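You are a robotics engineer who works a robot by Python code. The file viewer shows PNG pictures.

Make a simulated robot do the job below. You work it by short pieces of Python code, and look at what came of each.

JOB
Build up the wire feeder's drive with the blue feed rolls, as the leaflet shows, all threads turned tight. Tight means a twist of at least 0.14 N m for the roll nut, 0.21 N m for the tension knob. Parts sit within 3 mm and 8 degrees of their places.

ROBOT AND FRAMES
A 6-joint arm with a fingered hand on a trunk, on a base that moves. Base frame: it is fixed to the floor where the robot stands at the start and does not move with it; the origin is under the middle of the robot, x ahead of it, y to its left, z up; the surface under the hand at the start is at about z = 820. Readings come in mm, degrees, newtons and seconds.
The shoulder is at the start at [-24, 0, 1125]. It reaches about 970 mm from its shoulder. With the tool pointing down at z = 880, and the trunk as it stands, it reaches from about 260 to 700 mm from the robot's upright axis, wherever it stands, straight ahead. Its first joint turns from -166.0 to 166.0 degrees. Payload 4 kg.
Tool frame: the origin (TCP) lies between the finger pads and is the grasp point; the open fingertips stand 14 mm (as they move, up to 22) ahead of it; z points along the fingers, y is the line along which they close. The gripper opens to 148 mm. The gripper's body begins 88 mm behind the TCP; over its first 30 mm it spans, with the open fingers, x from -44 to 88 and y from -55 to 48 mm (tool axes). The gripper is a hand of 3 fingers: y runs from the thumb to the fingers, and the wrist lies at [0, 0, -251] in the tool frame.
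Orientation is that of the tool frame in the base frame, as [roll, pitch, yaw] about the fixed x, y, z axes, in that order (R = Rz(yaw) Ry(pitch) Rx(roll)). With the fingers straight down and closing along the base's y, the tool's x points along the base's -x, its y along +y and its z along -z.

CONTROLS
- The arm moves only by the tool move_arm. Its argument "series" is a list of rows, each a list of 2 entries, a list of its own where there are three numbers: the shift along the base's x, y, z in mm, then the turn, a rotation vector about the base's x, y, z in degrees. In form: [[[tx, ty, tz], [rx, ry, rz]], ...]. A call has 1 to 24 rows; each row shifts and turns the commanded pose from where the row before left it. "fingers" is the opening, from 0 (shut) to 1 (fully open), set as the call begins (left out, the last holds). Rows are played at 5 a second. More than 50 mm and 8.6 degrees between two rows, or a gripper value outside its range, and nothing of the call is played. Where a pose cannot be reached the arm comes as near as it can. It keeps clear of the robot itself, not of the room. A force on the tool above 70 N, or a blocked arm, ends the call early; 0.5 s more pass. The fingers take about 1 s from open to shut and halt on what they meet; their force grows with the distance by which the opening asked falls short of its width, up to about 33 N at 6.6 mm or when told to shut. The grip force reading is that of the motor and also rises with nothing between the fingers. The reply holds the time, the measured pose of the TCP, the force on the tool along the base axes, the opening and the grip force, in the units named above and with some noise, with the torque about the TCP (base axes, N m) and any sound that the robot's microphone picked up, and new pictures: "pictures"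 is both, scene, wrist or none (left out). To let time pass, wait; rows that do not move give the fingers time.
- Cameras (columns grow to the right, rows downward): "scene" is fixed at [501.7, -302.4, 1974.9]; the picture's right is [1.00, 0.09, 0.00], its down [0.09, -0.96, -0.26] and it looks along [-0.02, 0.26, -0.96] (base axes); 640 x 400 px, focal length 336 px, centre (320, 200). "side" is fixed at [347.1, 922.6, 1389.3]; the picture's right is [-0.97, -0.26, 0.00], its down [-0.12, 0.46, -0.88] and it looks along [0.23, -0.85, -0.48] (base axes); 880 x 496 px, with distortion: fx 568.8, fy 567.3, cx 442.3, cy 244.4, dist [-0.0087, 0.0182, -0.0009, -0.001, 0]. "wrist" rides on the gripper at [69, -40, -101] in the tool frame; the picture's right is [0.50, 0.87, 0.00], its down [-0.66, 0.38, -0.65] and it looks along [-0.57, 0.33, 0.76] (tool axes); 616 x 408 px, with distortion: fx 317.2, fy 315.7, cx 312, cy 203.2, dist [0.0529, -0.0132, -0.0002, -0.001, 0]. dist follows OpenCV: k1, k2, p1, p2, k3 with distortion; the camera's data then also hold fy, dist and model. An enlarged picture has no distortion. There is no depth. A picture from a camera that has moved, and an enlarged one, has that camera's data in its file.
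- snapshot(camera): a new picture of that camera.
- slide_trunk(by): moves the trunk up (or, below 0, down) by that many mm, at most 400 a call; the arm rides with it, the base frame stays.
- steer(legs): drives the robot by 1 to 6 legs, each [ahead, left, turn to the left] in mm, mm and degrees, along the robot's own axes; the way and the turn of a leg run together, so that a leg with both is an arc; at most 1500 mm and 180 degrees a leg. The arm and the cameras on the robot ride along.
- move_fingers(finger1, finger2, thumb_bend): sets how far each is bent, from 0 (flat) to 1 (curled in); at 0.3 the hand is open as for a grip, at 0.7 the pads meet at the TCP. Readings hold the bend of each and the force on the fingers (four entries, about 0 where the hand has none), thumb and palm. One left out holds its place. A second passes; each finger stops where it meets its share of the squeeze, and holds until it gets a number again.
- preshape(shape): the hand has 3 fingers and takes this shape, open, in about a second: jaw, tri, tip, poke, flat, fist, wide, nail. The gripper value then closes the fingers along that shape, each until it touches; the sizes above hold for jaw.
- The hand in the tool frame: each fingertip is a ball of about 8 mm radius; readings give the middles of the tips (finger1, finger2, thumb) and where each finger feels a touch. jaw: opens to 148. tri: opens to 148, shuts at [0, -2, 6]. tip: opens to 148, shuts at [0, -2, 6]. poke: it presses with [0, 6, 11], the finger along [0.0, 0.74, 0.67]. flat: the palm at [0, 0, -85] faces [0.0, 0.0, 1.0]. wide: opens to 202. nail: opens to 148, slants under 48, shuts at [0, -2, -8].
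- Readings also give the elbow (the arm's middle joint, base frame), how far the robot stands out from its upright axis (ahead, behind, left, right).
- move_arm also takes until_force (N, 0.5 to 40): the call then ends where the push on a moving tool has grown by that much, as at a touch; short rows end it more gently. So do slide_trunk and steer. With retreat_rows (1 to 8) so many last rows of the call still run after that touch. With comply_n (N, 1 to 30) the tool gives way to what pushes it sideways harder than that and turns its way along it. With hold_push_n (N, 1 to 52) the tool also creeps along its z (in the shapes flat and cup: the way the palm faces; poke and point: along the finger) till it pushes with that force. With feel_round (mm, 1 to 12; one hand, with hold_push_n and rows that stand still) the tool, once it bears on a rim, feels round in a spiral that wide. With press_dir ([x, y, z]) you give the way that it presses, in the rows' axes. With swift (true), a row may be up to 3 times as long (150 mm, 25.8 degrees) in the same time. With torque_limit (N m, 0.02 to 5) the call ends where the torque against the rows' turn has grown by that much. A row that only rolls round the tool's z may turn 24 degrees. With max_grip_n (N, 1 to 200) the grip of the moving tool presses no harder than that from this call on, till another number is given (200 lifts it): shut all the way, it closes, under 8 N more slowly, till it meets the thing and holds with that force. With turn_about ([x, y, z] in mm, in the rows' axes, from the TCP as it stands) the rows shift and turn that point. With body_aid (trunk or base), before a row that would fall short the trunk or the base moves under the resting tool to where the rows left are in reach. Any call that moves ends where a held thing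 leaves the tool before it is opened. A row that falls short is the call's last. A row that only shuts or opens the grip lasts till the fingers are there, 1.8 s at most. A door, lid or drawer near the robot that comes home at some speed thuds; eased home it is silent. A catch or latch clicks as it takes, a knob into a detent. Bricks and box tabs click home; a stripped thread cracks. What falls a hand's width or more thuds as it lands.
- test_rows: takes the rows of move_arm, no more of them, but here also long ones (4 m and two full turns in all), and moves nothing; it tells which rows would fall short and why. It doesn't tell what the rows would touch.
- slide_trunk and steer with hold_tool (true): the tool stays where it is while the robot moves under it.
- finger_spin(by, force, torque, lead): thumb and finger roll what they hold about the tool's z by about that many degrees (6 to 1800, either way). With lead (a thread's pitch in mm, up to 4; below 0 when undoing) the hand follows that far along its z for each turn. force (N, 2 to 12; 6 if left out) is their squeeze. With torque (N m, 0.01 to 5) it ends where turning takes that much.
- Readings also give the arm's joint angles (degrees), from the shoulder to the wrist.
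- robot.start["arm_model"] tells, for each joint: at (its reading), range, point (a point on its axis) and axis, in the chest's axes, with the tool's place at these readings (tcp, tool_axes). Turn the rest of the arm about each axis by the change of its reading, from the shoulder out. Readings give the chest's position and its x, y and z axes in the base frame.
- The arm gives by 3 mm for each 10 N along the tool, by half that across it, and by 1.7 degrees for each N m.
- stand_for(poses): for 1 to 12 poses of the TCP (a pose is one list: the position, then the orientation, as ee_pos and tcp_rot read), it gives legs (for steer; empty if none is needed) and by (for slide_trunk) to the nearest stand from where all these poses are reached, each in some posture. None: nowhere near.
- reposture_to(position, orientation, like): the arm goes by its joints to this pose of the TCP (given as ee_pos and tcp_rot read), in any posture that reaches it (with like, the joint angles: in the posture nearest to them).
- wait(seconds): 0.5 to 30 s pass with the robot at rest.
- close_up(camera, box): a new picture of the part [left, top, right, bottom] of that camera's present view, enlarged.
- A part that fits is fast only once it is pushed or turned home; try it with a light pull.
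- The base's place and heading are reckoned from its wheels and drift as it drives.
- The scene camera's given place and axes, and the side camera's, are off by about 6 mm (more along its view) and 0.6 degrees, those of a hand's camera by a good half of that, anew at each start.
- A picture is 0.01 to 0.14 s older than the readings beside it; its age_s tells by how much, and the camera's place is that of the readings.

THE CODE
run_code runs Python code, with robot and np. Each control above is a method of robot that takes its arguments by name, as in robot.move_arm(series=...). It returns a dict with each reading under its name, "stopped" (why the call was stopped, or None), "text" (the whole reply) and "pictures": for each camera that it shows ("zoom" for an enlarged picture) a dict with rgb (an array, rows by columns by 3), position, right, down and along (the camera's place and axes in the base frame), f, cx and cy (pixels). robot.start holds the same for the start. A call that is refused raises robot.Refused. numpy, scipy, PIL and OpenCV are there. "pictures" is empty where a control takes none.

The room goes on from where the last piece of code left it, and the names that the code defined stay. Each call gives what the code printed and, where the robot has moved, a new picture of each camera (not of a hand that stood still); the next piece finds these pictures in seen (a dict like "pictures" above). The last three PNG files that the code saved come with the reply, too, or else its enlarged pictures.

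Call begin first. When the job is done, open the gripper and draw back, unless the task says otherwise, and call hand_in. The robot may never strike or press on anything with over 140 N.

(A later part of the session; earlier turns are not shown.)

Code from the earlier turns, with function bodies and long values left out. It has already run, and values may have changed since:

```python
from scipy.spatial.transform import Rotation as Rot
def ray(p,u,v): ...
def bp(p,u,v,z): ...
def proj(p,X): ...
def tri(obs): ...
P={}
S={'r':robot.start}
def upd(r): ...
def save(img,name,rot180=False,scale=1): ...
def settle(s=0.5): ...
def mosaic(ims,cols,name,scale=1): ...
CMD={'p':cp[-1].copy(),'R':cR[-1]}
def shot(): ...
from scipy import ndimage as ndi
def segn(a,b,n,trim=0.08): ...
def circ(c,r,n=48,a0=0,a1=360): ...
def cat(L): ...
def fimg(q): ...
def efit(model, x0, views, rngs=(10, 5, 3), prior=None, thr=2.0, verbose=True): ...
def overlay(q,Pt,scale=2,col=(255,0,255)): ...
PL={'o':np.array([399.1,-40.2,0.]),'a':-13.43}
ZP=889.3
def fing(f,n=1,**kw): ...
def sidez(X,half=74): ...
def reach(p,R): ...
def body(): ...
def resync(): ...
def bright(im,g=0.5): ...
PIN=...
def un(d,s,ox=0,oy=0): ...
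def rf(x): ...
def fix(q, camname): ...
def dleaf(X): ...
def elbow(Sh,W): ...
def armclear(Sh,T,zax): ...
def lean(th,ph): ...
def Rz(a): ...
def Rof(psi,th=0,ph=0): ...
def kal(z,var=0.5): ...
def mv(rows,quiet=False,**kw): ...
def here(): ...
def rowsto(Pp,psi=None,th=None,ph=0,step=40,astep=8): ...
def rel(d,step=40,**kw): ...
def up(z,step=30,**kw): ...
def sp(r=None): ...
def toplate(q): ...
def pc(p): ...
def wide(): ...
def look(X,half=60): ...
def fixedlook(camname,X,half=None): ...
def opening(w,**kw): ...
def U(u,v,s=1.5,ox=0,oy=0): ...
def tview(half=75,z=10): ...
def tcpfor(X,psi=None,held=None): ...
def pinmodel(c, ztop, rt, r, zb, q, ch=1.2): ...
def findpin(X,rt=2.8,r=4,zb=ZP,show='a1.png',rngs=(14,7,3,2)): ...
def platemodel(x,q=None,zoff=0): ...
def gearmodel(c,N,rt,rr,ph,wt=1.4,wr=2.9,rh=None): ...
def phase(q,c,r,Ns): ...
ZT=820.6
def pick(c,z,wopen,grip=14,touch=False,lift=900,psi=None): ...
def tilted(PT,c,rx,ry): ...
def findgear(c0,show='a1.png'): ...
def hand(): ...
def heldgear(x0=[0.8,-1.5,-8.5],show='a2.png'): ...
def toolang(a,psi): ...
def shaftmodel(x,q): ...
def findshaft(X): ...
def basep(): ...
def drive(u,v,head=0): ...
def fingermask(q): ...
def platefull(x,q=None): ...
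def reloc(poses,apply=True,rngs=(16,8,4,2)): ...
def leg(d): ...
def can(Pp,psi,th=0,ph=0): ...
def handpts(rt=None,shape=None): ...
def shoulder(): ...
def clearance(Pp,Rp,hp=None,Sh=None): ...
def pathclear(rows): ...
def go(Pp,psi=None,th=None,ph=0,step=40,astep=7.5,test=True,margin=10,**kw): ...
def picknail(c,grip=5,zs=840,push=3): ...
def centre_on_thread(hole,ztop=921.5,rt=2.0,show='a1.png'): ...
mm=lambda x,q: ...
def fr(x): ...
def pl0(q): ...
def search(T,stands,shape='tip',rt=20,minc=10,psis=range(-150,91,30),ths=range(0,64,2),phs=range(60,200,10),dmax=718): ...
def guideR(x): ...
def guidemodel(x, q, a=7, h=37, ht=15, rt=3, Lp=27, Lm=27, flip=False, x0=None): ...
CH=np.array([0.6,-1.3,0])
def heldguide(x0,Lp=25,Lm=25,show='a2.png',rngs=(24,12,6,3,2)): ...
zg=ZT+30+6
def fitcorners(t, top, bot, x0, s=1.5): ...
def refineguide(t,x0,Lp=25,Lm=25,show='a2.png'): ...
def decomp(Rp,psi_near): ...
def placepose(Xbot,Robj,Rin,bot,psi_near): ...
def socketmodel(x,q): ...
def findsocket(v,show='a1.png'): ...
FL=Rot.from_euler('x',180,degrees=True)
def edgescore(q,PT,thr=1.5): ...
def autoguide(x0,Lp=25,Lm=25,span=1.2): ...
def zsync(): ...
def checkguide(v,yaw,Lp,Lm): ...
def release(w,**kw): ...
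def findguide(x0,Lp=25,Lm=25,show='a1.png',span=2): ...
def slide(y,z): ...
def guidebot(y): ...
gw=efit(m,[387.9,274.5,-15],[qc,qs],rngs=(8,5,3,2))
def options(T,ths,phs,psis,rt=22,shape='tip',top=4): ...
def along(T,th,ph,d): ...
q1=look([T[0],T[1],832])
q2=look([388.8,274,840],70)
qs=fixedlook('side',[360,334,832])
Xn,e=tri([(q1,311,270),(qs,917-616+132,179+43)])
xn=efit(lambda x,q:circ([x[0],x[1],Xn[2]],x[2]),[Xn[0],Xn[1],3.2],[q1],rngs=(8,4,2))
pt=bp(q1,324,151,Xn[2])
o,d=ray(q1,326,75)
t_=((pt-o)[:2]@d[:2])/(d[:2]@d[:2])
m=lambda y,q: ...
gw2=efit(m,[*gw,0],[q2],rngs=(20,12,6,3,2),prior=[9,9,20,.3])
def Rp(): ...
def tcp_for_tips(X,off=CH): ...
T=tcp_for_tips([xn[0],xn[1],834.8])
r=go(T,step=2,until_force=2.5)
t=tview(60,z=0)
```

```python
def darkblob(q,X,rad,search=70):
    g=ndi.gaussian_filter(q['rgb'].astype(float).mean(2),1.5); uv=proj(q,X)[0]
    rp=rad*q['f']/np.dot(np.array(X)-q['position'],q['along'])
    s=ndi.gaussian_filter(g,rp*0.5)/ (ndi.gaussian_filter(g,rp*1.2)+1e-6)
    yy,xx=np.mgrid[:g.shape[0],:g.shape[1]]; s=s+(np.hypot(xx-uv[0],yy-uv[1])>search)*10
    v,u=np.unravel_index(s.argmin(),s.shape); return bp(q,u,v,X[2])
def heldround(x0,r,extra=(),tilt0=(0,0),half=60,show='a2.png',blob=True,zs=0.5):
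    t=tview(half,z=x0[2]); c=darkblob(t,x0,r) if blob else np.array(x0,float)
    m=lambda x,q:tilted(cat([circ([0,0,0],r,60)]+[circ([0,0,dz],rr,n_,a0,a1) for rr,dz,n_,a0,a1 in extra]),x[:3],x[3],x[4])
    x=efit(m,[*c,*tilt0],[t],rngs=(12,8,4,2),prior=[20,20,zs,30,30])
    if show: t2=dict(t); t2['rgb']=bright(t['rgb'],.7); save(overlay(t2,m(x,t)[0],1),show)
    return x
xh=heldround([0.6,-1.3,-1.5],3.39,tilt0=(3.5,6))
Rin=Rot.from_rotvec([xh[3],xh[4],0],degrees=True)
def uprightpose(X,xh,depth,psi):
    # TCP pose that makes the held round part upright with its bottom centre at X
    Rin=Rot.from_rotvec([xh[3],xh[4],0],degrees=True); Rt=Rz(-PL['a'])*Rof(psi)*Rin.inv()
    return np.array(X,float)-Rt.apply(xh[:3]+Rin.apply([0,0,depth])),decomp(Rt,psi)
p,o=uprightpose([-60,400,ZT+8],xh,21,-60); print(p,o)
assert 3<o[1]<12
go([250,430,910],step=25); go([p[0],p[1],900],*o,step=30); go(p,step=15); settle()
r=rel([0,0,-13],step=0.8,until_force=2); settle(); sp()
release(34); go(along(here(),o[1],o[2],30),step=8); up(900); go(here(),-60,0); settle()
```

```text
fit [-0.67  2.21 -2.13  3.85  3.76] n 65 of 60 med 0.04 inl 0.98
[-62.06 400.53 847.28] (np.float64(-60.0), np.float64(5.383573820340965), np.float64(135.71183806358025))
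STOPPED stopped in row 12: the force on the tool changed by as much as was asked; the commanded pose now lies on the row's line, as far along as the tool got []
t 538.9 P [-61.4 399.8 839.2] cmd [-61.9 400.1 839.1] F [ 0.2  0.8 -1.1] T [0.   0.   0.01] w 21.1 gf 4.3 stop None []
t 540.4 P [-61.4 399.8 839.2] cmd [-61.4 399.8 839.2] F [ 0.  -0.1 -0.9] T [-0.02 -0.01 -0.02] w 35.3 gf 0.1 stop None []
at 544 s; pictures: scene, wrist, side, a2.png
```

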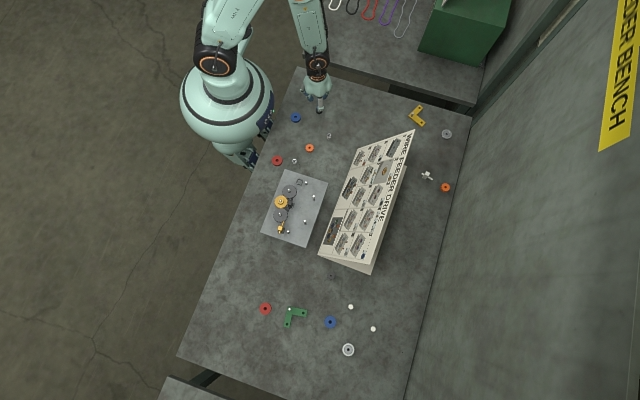

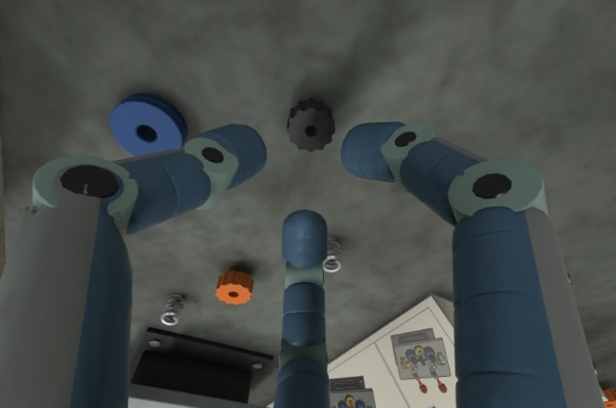

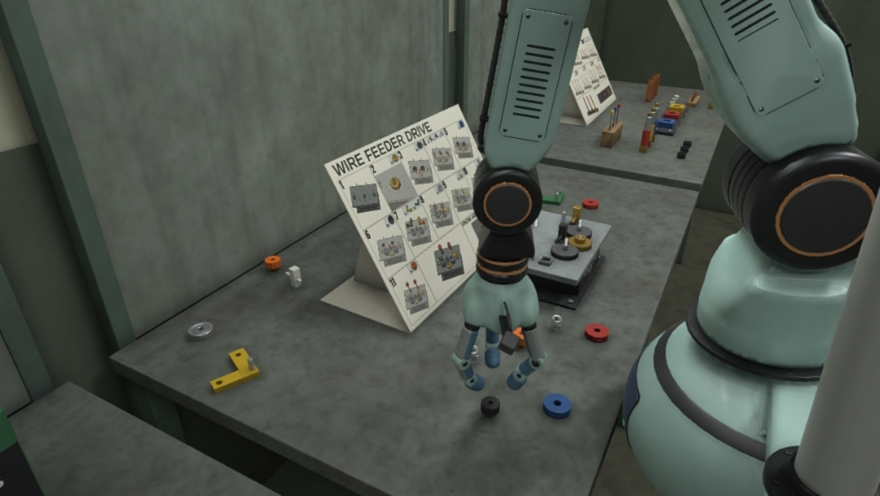

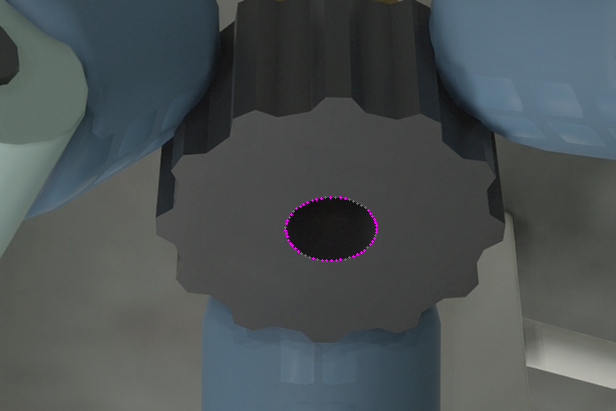

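```python
P['nut2']=np.array([-60,400,841.6])
def psi_for(th,ph,thumb_az,near):
    # psi whose thumb points to the wanted azimuth when leaning
    f=lambda s:(lambda v:(np.degrees(np.arctan2(v[1],v[0]))-thumb_az+180)%360-180)((Rz(-PL['a'])*Rof(s,th,ph)).apply([0,-1,0]))
    s=near
    for i in range(4): s-=f(s)
    return s
psi=psi_for(22,105,77.4,-162); print(psi)
opening(32)
T=np.array([389,274,ZT+28.5])-(Rz(-PL['a'])*Rof(psi,22,105)).apply([0,0,6])
go([150,450,930],-130); go([330,420,915],psi,22,105,step=30); go(along(T,22,105,42),step=15); settle(); sp(); body()
g=findguide([389,274,-12.6],29,16,span=1)
print(clearance(T,Rp()))
qc=fixedlook('scene',[290,310,1085],60); save(qc['rgb'],'a2.png')
```

```text
-160.86040126054917
t 553.0 P [383.6 292.  893.4] cmd [384.  291.5 893.4] F [-0.6  0.2  1.4] T [-0.03  0.03  0.01] w 32.0 gf 0.1 stop None []
base [140.9, 333.9, -13.6] chest [ 109.1  342.1 1171.2] pitch 3.8 torso [ 97.5  344.86 897.88] shoulder [ 138.22  335.13 1169.24] out [806.0, 260.0, 350.0, 260.0] travel [-318.0, -1.0] elbow [506.6, 287.1, 1237.9] [-6.1, 70.2, 0.0, 41.0, -25.0, 63.2, 118.1]
guide [389.75 272.98 -12.33  -0.17] score 84
(np.float64(21.5), 'fore')
at 553 s; pictures: scene, wrist, side, a1.png, a2.png
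```

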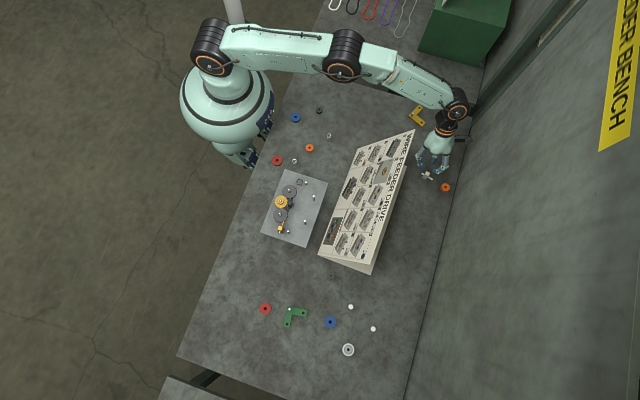

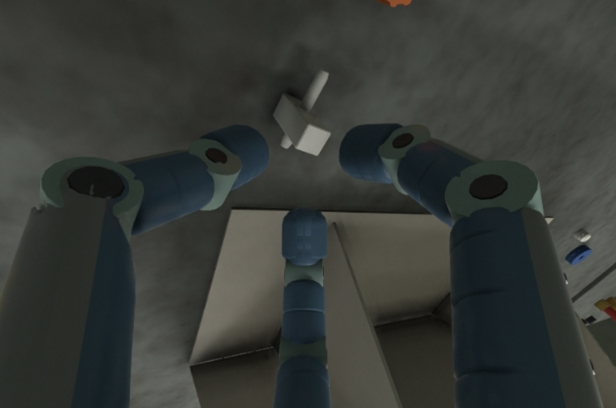

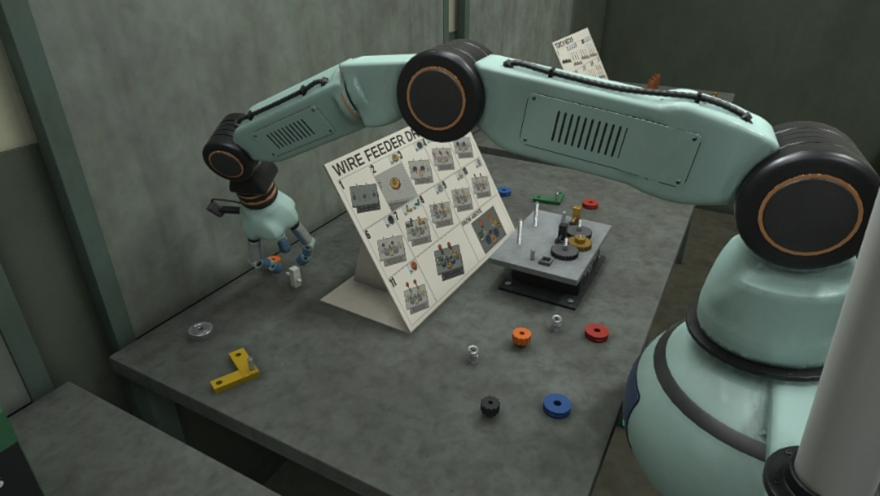

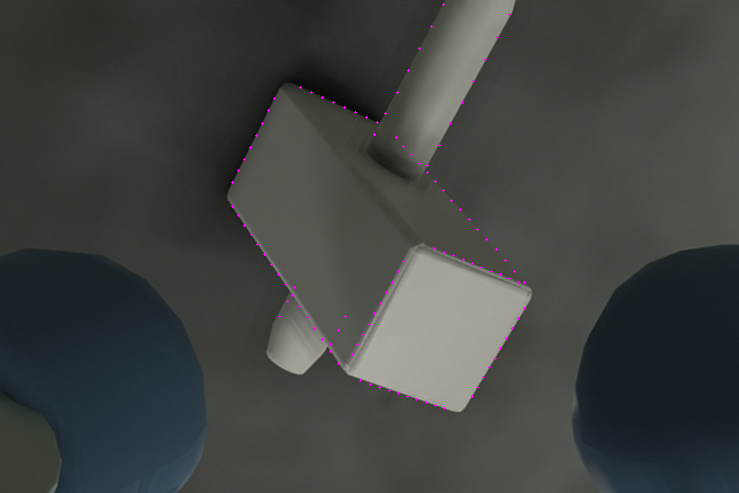

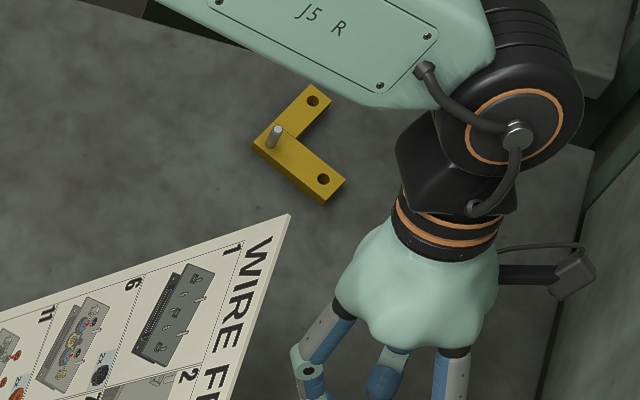

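```python
psi=psi_for(22,105,g[2]+90,S['psi'])
T=np.array([g[0],g[1],ZT+28.5])-(Rz(-PL['a'])*Rof(psi,22,105)).apply([-0.3,0.3,6])
go(along(T,12,105,24),psi,22,105,step=10); settle(); r=go(T,step=2,until_force=2); sp(); assert not r['stopped']
fing(0,n=4,max_grip_n=7); hand()
rel([0,0,8],step=2); go(T+[-5,15,40],step=10); settle(); hand()
Rexp=Rp().inv()*Rz(g[2]); print(Rexp.apply([0,0,-1]))
t=tview(80,z=10); save(bright(t['rgb'],.7),'a1.png',scale=1.5)
```

```text
clearance (np.float64(20.7), 'fore')
t 557.2 P [388.9 275.9 855.1] cmd [389.4 275.5 854.7] F [0.1 0.1 0. ] T [-0.01 -0.02  0.02] w 32.0 gf 0.1 stop None []
w 13.7 gf 7.7 ff [5.5, 5.7, 0.1, 0.0, 4.8, 0.0] r [15.1 14.1 14.6] z [6.2 6.1 5.6] touch [[7.8, 6.9, 4.7], [-7.4, 6.4, 6.4], [0.5, -8.0, 7.1]] F [-0.8, -0.5, -0.6]
w 13.8 gf 7.3 ff [6.2, 6.2, 0.0, 0.1, 4.2, 0.0] r [14.6 13.7 12.9] z [4.6 5.4 4.9] touch [[7.9, 7.3, 5.8], [-7.4, 7.9, 7.4], [0.1, -7.7, 7.4]] F [-0.6, -1.1, -0.2]
[-0.16 -0.34  0.93]
at 562 s; pictures: scene, wrist, side, a1.png
```

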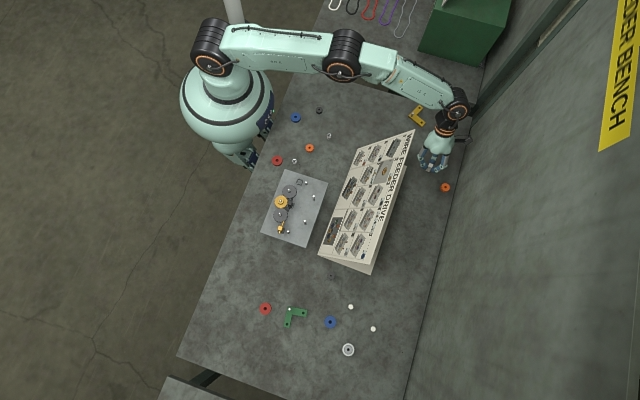

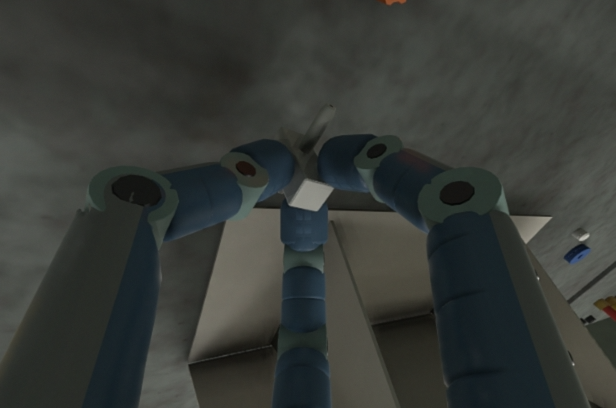

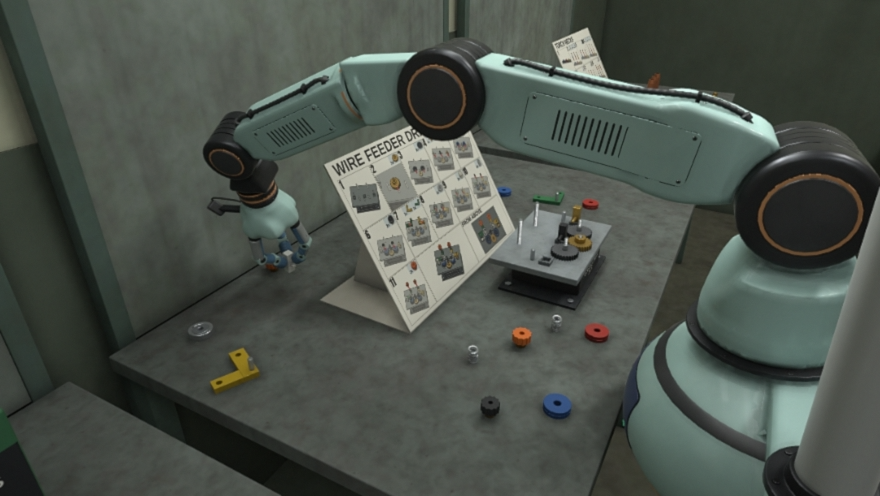

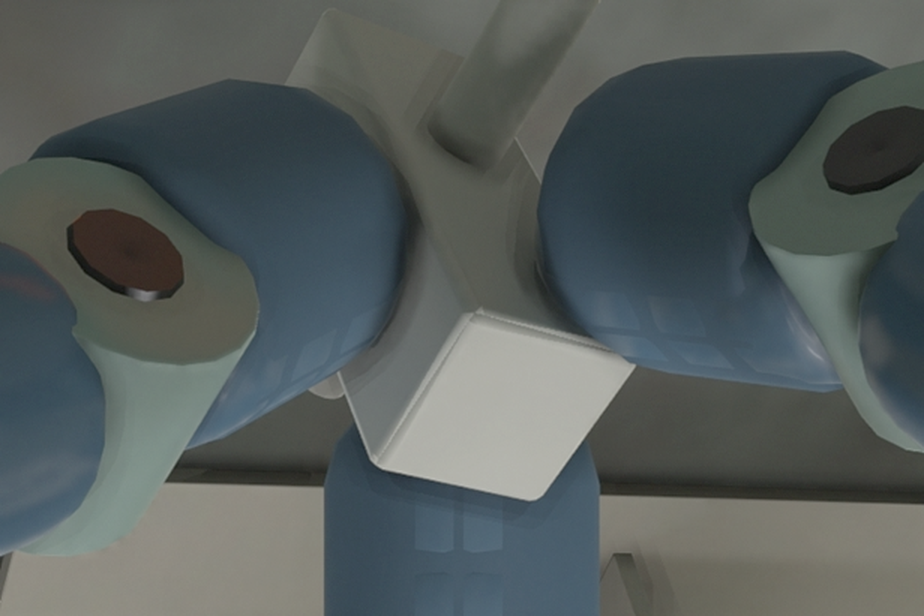

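```python
Rg=Rexp*FL.inv(); zax=Rg.apply([0,0,1]); rv=np.cross([0,0,1],zax); rv=rv/np.linalg.norm(rv)*np.degrees(np.arccos(zax[2]))
yw=(Rot.from_rotvec(rv,degrees=True).inv()*Rg).as_rotvec(degrees=True)[2]
top0=np.array([0,0,6])-8.5*zax; x0=np.r_[top0,yw,rv[:2]]; print(x0)
y=fitcorners(t,[(476,311),(634,364),(537,501),(373,461)],[(329,10)],x0)
yh,bot=refineguide(t,y,29,16)
p,o=placepose([150,450,ZT+7],Rz(-12.6),guideR(yh)*FL,bot,S['psi']); print(p,o)
go([330,420,910],step=25); go([p[0],p[1],900],*o,step=30); go(p,step=15); settle()
r=rel([0,0,-12],step=0.8,until_force=2); settle(); sp()
release(30); go(along(here(),12,105,30),step=6); up(910); go([150,450,900],-72.6,0); settle()
g=findguide([150,450,-12.6],29,16,span=2)
```

```text
[ 1.38  2.87 -1.88  1.73 19.84 -9.51]
corners [ 0.98  3.19 -0.97  2.22 18.19 -5.41] 2.918281943471129
fit [ 1.65  2.82 -1.85 -0.07 17.86 -5.85] n 64 of 110 med 0.38 inl 0.84
bottom [-2.07 -8.51 33.18]
[149.08 452.35 861.82] (np.float64(-162.67416087100509), np.float64(18.797373886744225), np.float64(95.46983113529245))
STOPPED stopped in row 13: the force on the tool changed by as much as was asked; the commanded pose now lies on the row's line, as far along as the tool got []
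t 570.4 P [149.6 452.6 854.9] cmd [149.2 452.4 854. ] F [0.9 0.2 0.5] T [ 0.   -0.02  0.  ] w 14.9 gf 7.6 stop None []
t 572.0 P [149.6 452.6 854.9] cmd [149.6 452.6 854.9] F [-0.1 -0.8  0.3] T [0.01 0.   0.01] w 30.7 gf 0.1 stop None []
guide [150.67 448.28 -14.39  -0.85] score 87
at 578 s; pictures: scene, wrist, side, a2.png, a1.png
```

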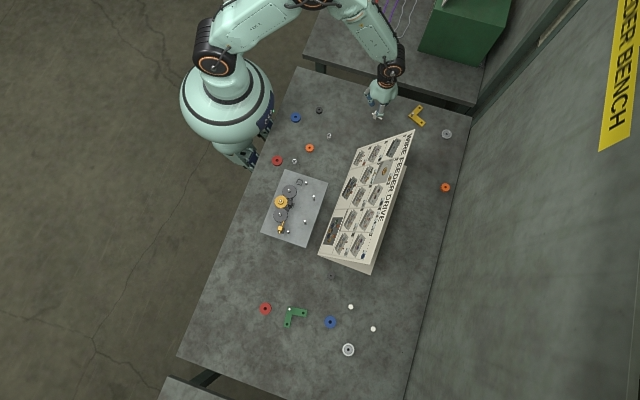

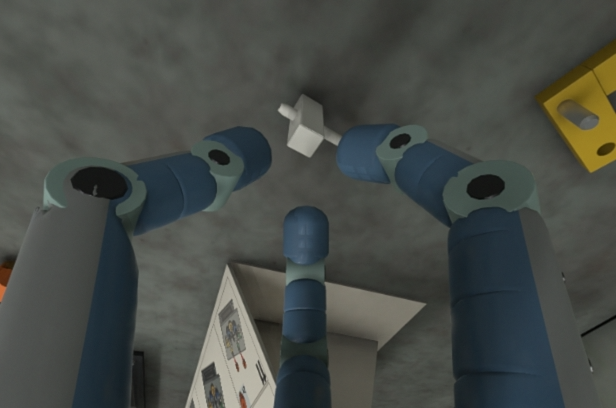

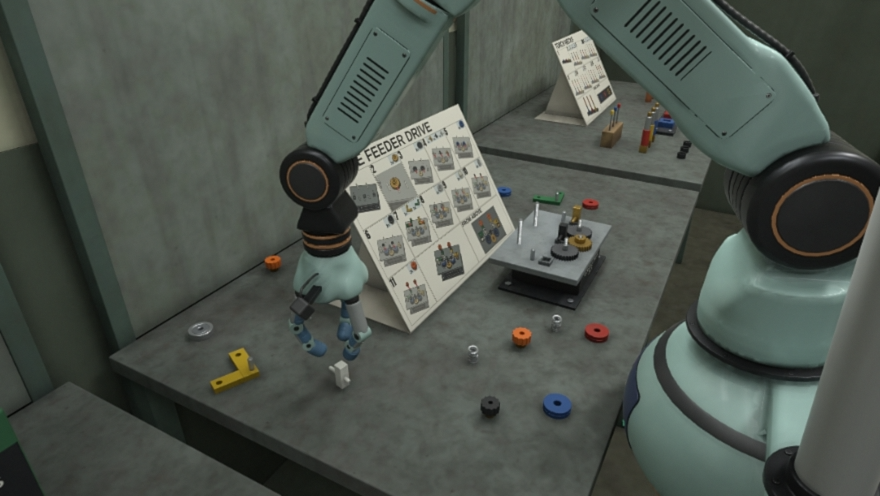

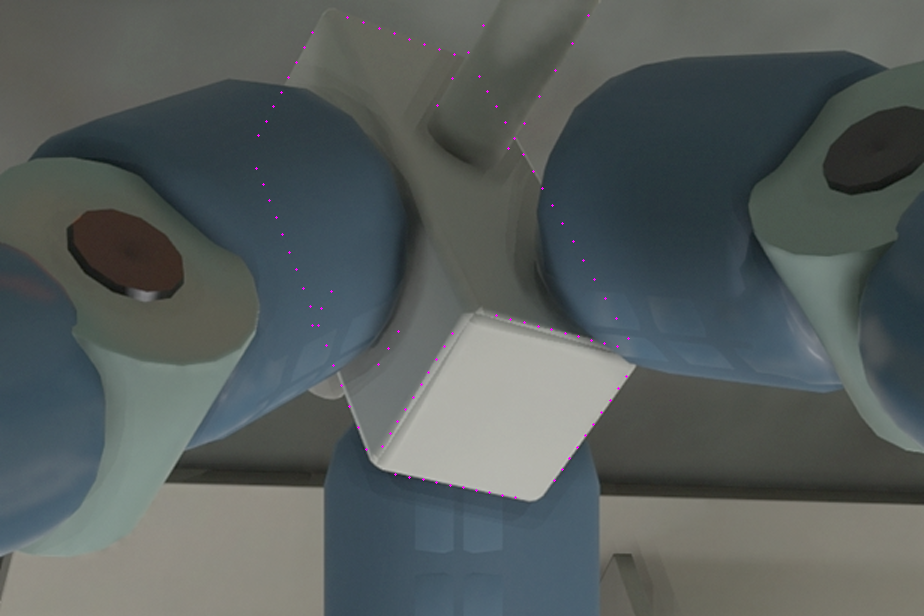

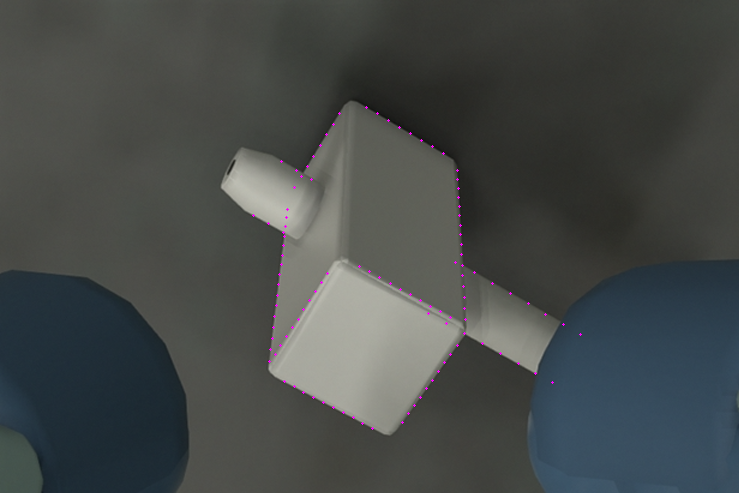

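```python
def gradscore(q,PT):
    uv=proj(q,PT[0]); t=proj(q,PT[0]+0.1*PT[1])-uv; t/=np.linalg.norm(t,axis=1)[:,None]; n=np.stack([t[:,1],-t[:,0]],1); g=fimg(q).mean(2)
    s=lambda xy:ndi.map_coordinates(g,[xy[:,1],xy[:,0]],order=1,mode='nearest')
    return np.abs(s(uv+2*n)-s(uv-2*n))
def findsocket(v,show='a1.png'):
    q=look([-25.1,v,893]); q['vis']={tuple(np.array(n,float)):(q['position']-[-25,v,0])@n for n in ([1,0,0],[0,1,0],[-1,0,0],[0,-1,0])}
    def mdl(x,q):
        c=np.array([x[0],x[1],ZP]); L=[]
        for n in ([1,0,0],[0,1,0],[-1,0,0],[0,-1,0]):
            n=np.array(n,float); t=np.array([-n[1],n[0],0]); ed=[]
            if q['vis'][tuple(n)]>25: ed+=[(10.4,0,9),(10.4,6.9,6),(7.4,6.9,5)]
            if q['vis'][tuple(n)]<-25: ed+=[(7.4,0,3.5),(7.4,6.9,5)]
            for r_,z,hl in ed: L.append(segn(c+r_*n-hl*t+[0,0,z],c+r_*n+hl*t+[0,0,z],10,0))
        return cat(L)
    cand=[(gradscore(q,mdl([-25.1+a,v+b],q)).sum(),a,b) for a in np.arange(-2.6,2.7,.2) for b in np.arange(-2.6,2.7,.2)]
    _,a,b=max(cand); x=efit(mdl,[-25.1+a,v+b],[q],rngs=(3,2),thr=1,verbose=False)
    print('socket',x,'off',x-[-25.1,v]); save(overlay(q,mdl(x,q)[0],1.2),show); return x
psi=g[2]-60
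go(tcpfor([g[0],g[1],875],psi,[-0.3,0.4,0]),psi=psi); r=rel([0,0,zg-CMD['p'][2]],step=2.5,until_force=2.5); sp()
assert not r['stopped']
fing(0,n=4,max_grip_n=7); hand(); rel([0,0,8],step=2); up(900); settle(); hand()
y2,_=autoguide([-0.8,0.3,0.3,90,0,0],29,16); yh=slide(y2,-0.4); bot=guidebot(yh); print(yh,bot)
go([0,330,1010],-110,step=30)
p,o=placepose([-25.1,88.2,945],Rz(-90),guideR(yh)*FL,bot,-150); print(p,o)
go([p[0],p[1],1010],*o,step=30); go(p); settle(); sp()
xs=findsocket(88.2)
p,o=placepose([xs[0],xs[1],903],Rz(-90),guideR(yh)*FL,bot,-150); go(p,*o,step=15); settle()
y2,_=autoguide(y2,29,16,span=0.8); yh=slide(y2,-0.4); bot=guidebot(yh); print(yh,bot)
```

```text
t 580.5 P [150.2 448.6 856.9] cmd [150.4 448.7 856.7] F [ 0.5  0.6 -1.3] T [ 0.   -0.02  0.  ] w 30.7 gf 0.0 stop None []
w 12.9 gf 7.7 ff [6.2, 6.3, 0.0, 0.0, 4.4, 0.0] r [14.7 13.9 12.3] z [5.5 5.9 4.3] touch [[7.7, 7.6, 5.9], [-5.8, 6.2, 5.9], [0.1, -6.2, 4.9]] F [-0.8, -0.5, -0.3]
w 12.9 gf 7.7 ff [7.2, 7.2, 0.0, 0.1, 3.1, 0.1] r [14.7 13.9 12.3] z [5.5 5.9 4.3] touch [[7.9, 7.0, 5.5], [-5.8, 6.5, 6.4], [-0.2, -5.9, 5.3]] F [0.6, 0.0, 0.2]
score 47
fit [-0.2   1.95  0.69 88.92 -0.03  1.16] n 64 of 110 med 0.29 inl 0.84
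bottom [ 0.55  1.97 37.68]
[ 0.47  1.58 -0.4  88.92 -0.03  1.16] [ 1.22  1.6  36.59]
[-25.55  89.79 981.61] (np.float64(-151.0750359217048), np.float64(1.1609806416979105), np.float64(-2.659574565084959))
t 590.2 P [-24.9  90.  980.6] cmd [-25.3  89.8 981.2] F [0.3 0.5 0.5] T [-0.02 -0.    0.01] w 12.5 gf 6.9 stop None []
socket [-23.69  85.8 ] off [ 1.41 -2.4 ]
score 60
fit [ 0.87  1.64 -0.92 89.92  1.66  0.99] n 69 of 110 med 0.18 inl 0.94
bottom [ 1.51  0.57 36.05]
[ 0.54  1.82 -0.4  89.92  1.66  0.99] [ 1.19  0.75 36.58]
at 592 s; pictures: scene, wrist, side, a1.png, a2.png
```

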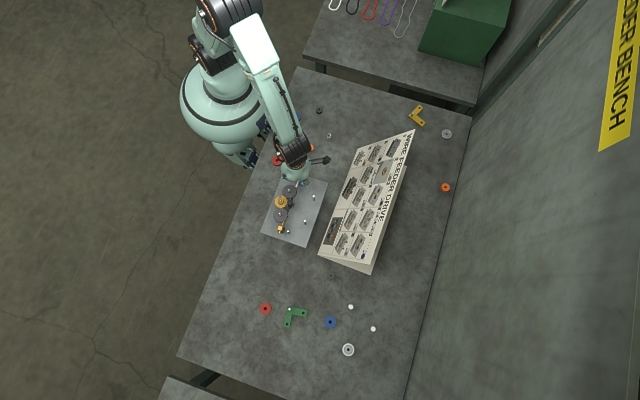

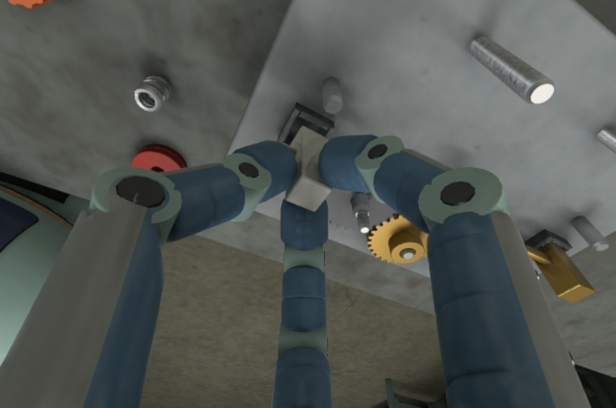

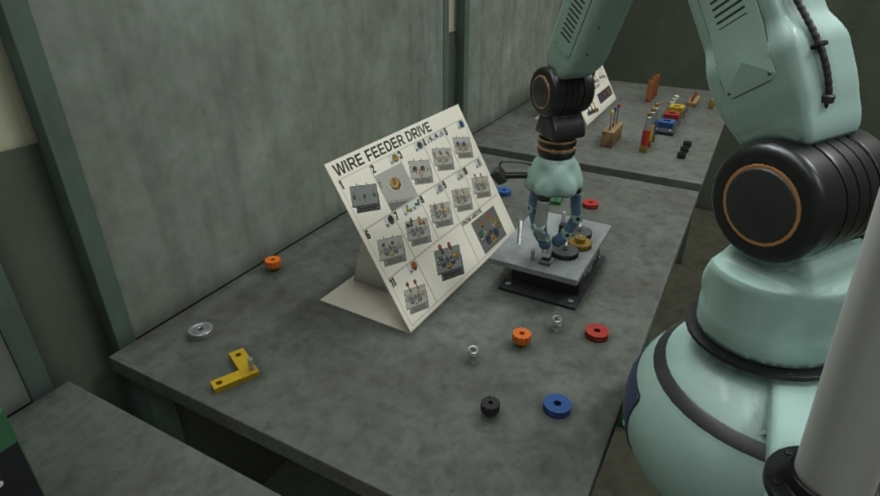

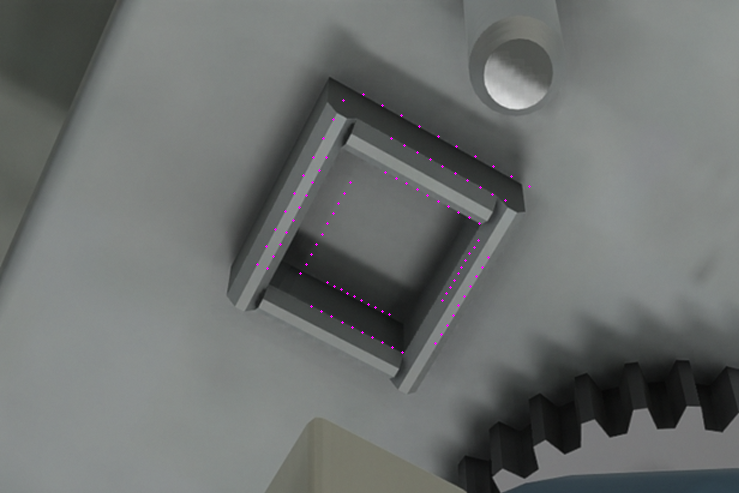

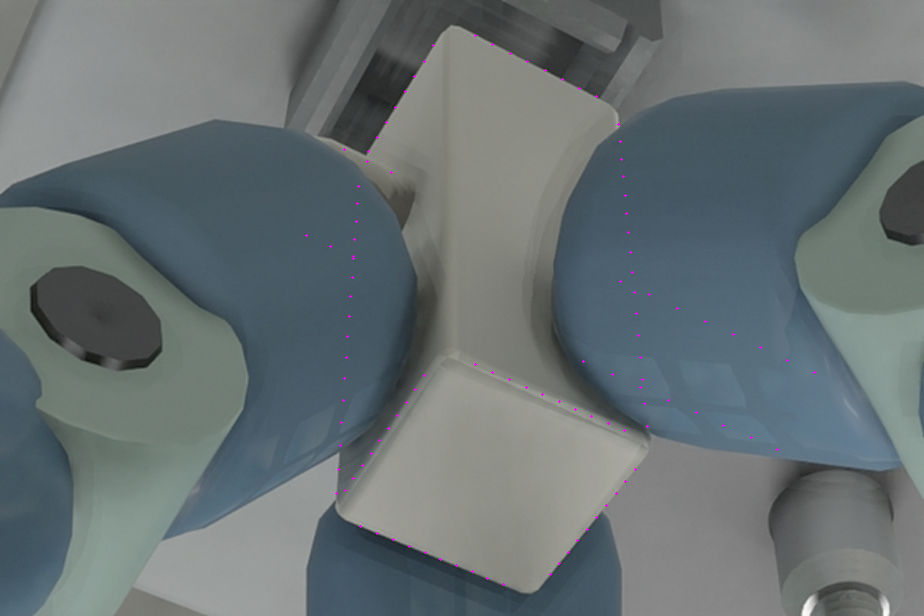

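```python
pp=findpin(PIN['PL'],rngs=(24,12,6,3,2))
xs=pp+[-25.1,0]; print(xs)
p,o=placepose([xs[0],xs[1],900],Rz(-90),guideR(yh)*FL,bot,-150); go(p,*o,step=15); settle(); sp()
t=tview(70,z=30); save(t['rgb'],'a2.png',scale=1.2)
if np.linalg.norm(xs-[-25.1,88.2])<2.2:
    r=rel([0,0,-13],step=0.8,until_force=3); settle(); sp(); print('expected seat',ZP+bot[2])
```

```text
fit [ 0.96 87.78] n 63 of 68 med 0.25 inl 0.97
pin off [ 0.96 -0.42]
[-24.14  87.78]
t 592.8 P [-24.3  89.6 937. ] cmd [-24.6  89.6 936.6] F [ 0.1  0.1 -0.5] T [-0.    0.02  0.  ] w 12.4 gf 6.7 stop None []
STOPPED stopped in row 17: the force on the tool changed by as much as was asked; the commanded pose now lies on the row's line, as far along as the tool got []
t 597.4 P [-24.1  90.2 926.2] cmd [-24.6  89.6 926.1] F [ 0.  -0.2  0.2] T [ 0.03 -0.01  0.01] w 13.0 gf 6.3 stop None []
expected seat 925.8788573212165
at 597 s; pictures: scene, wrist, side, a1.png, a2.png
```

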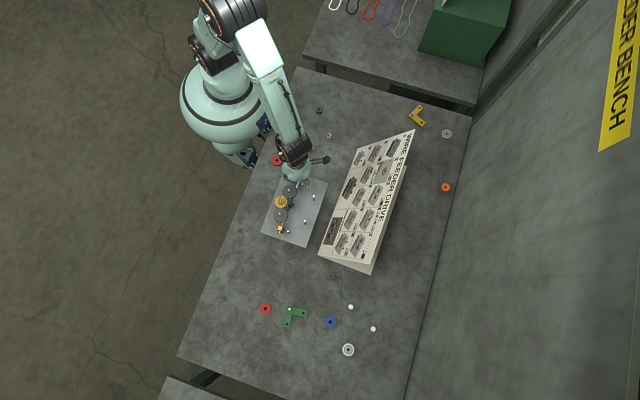

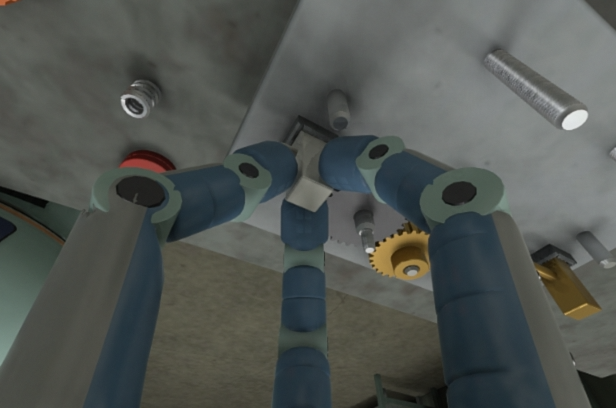

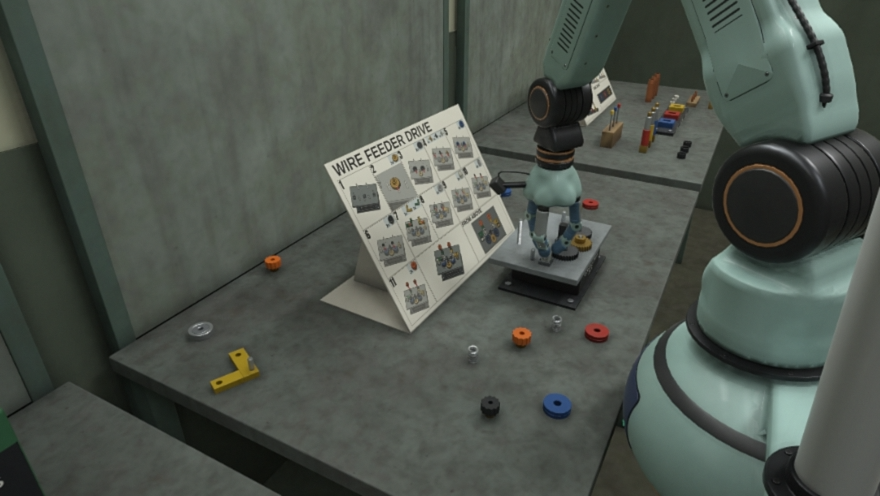

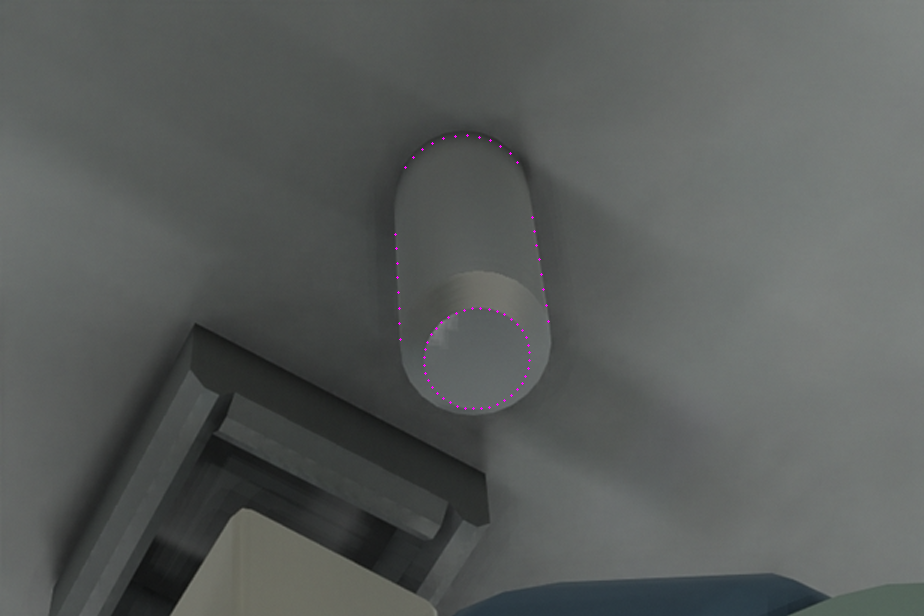

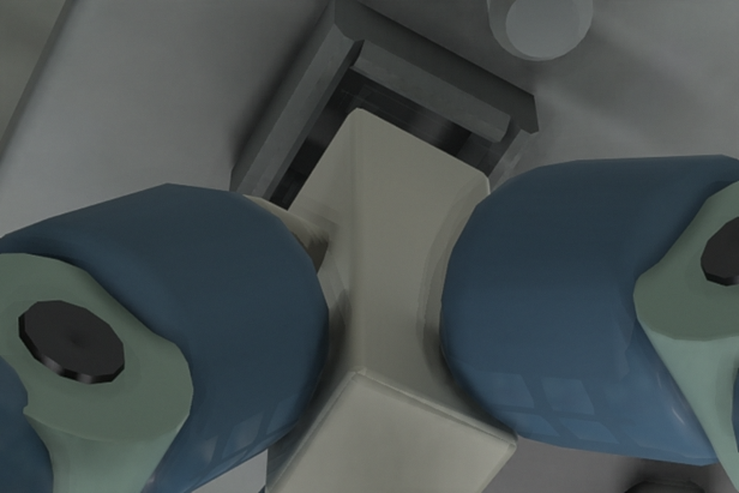

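```python
release(25); up(965,step=15); opening(60); go([-25,85,975],-60,0); settle(); checkguide(88.2,-90,29,16)
go([50,400,1000],-60)
for a,b,c in [(0.55,0.55,0.3),(0.6,0.6,0.3),(0.62,0.62,0.5),(0.55,0.55,0.0),(0.55,0.55,0.85),(0.55,0.55,1.0)]:
    r=upd(robot.move_fingers(finger1=a,finger2=b,thumb_bend=c)); r=settle(1); print(a,b,c,r['bend'],r['fingertips'],r['finger forces'])
save(fixedlook('side',here()+[0,0,30],110)['rgb'],'a2.png')
```

```text
t 598.9 P [-24.2  90.2 926.2] cmd [-24.2  90.2 926.2] F [0.3 0.1 0.3] T [ 0.02 -0.03 -0.04] w 24.4 gf 0.0 stop None []
0.55 0.55 0.3 [0.55, 0.55, 0.46] [[30.7, 17.7, 5.6], [-31.2, 17.3, 5.6], [-0.4, -59.9, 8.4]] [0.0, 0.1, 0.0, 0.0, 0.1, 0.1]
0.6 0.6 0.3 [0.6, 0.6, 0.34] [[23.1, 14.1, 5.8], [-23.2, 13.0, 6.0], [-0.5, -74.6, 8.6]] [0.1, 0.0, 0.1, 0.1, 0.1, 0.2]
0.62 0.62 0.5 [0.62, 0.62, 0.49] [[19.9, 12.0, 6.3], [-19.7, 11.0, 6.0], [-0.4, -48.7, 6.3]] [0.0, 0.0, 0.1, 0.0, 0.0, 0.1]
0.55 0.55 0.0 [0.55, 0.55, 0.38] [[30.5, 17.8, 6.4], [-31.1, 17.4, 6.3], [0.2, -89.4, -2.3]] [0.0, 0.0, 0.0, 0.0, 0.0, 0.1]
0.55 0.55 0.85 [0.55, 0.55, 0.53] [[30.5, 17.8, 6.4], [-31.1, 17.4, 6.3], [-0.2, -38.6, 6.6]] [0.0, 0.0, 0.0, 0.0, 0.0, 0.0]
0.55 0.55 1.0 [0.55, 0.55, 0.81] [[30.5, 17.8, 6.4], [-31.1, 17.4, 6.3], [-0.5, 4.6, -10.2]] [0.0, 0.0, 0.0, 0.0, 0.0, 0.0]
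at 620 s; pictures: scene, wrist, side, a1.png, a2.png
```

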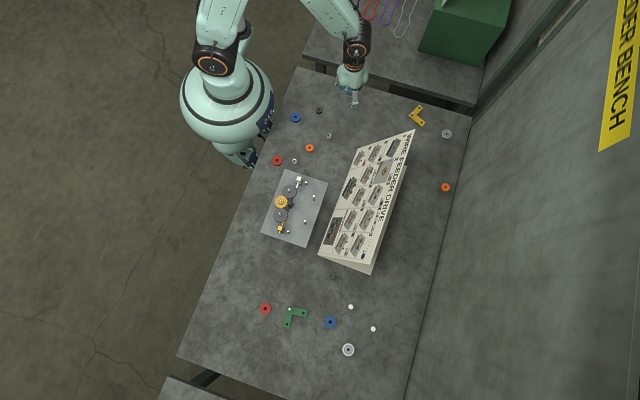

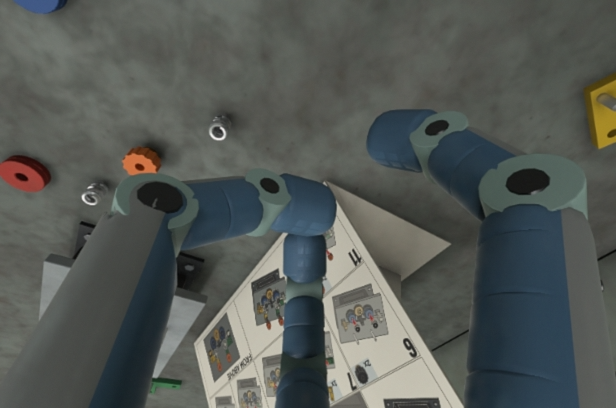

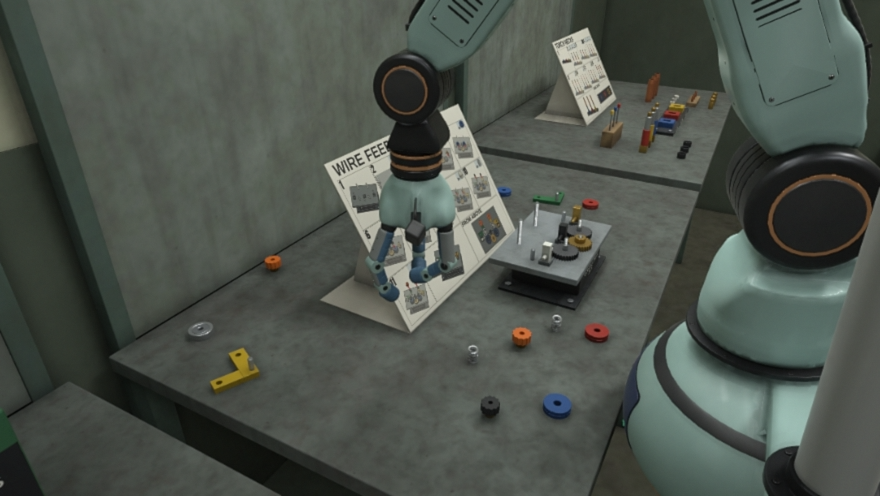

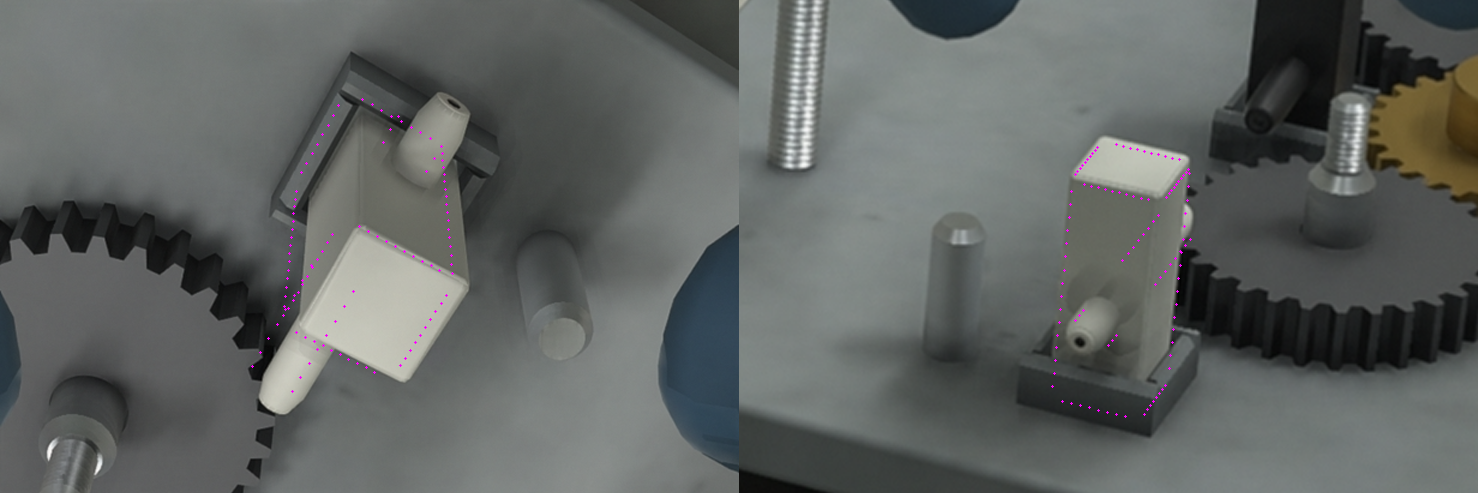

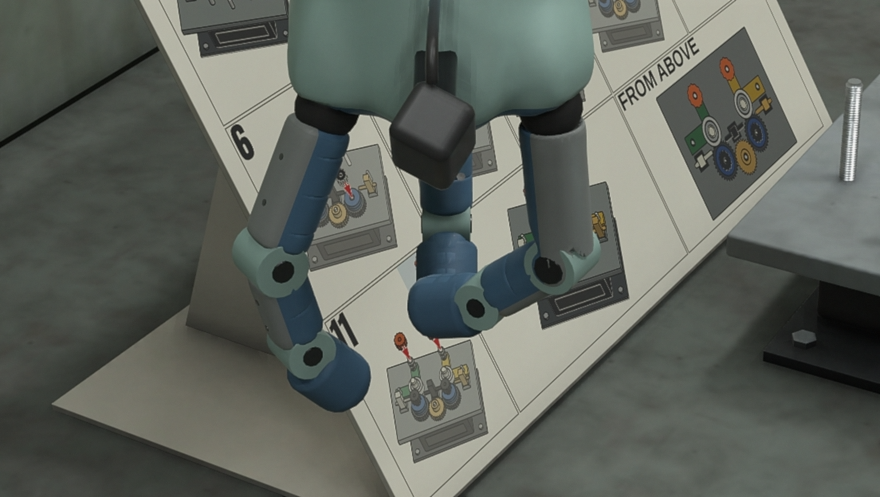

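```python
upd(robot.preshape(shape='tip')); opening(36)
go([280,440,920],60,10,180); go([395,462,890],60,19,180,step=25); settle(); sp(); body()
q=look([423.5,462.7,828],60)
Xb=darkblob(q,[423.5,462.7,832],4.3)
bearmodel=lambda x,q:cat([circ([x[0],x[1],x[2]],x[3]),circ([x[0],x[1],x[2]],x[4],90)])
qs=fixedlook('side',[423,462,828]); 
xb=efit(bearmodel,[423.5,462.7,832,5,18.5],[q,qs],rngs=(16,8,4,2))
mosaic([overlay(q,bearmodel(xb,q)[0],1),overlay(qs,bearmodel(xb,q)[0],1)[43:454,132:748]],2,'m.png',1.3)
```

```text
t 629.9 P [396.6 461.  891.2] cmd [395.7 461.6 890.4] F [ 0.2 -1.2 -0.1] T [-0.01 -0.02 -0.03] w 35.6 gf 0.2 stop None []
base [140.9, 333.9, -13.6] chest [ 109.   342.1 1171.2] pitch 3.8 torso [ 97.4  344.89 897.88] shoulder [ 138.12  335.13 1169.24] out [758.0, 260.0, 350.0, 260.0] travel [-318.0, -1.0] elbow [498.1, 333.8, 1283.0] [-13.4, 63.2, 0.0, 55.8, -8.6, 39.3, -100.7]
fit [424.51 462.01 831.11   4.67  19.02] n 243 of 276 med 0.4 inl 0.89
at 630 s; pictures: scene, wrist, side, m.png
```

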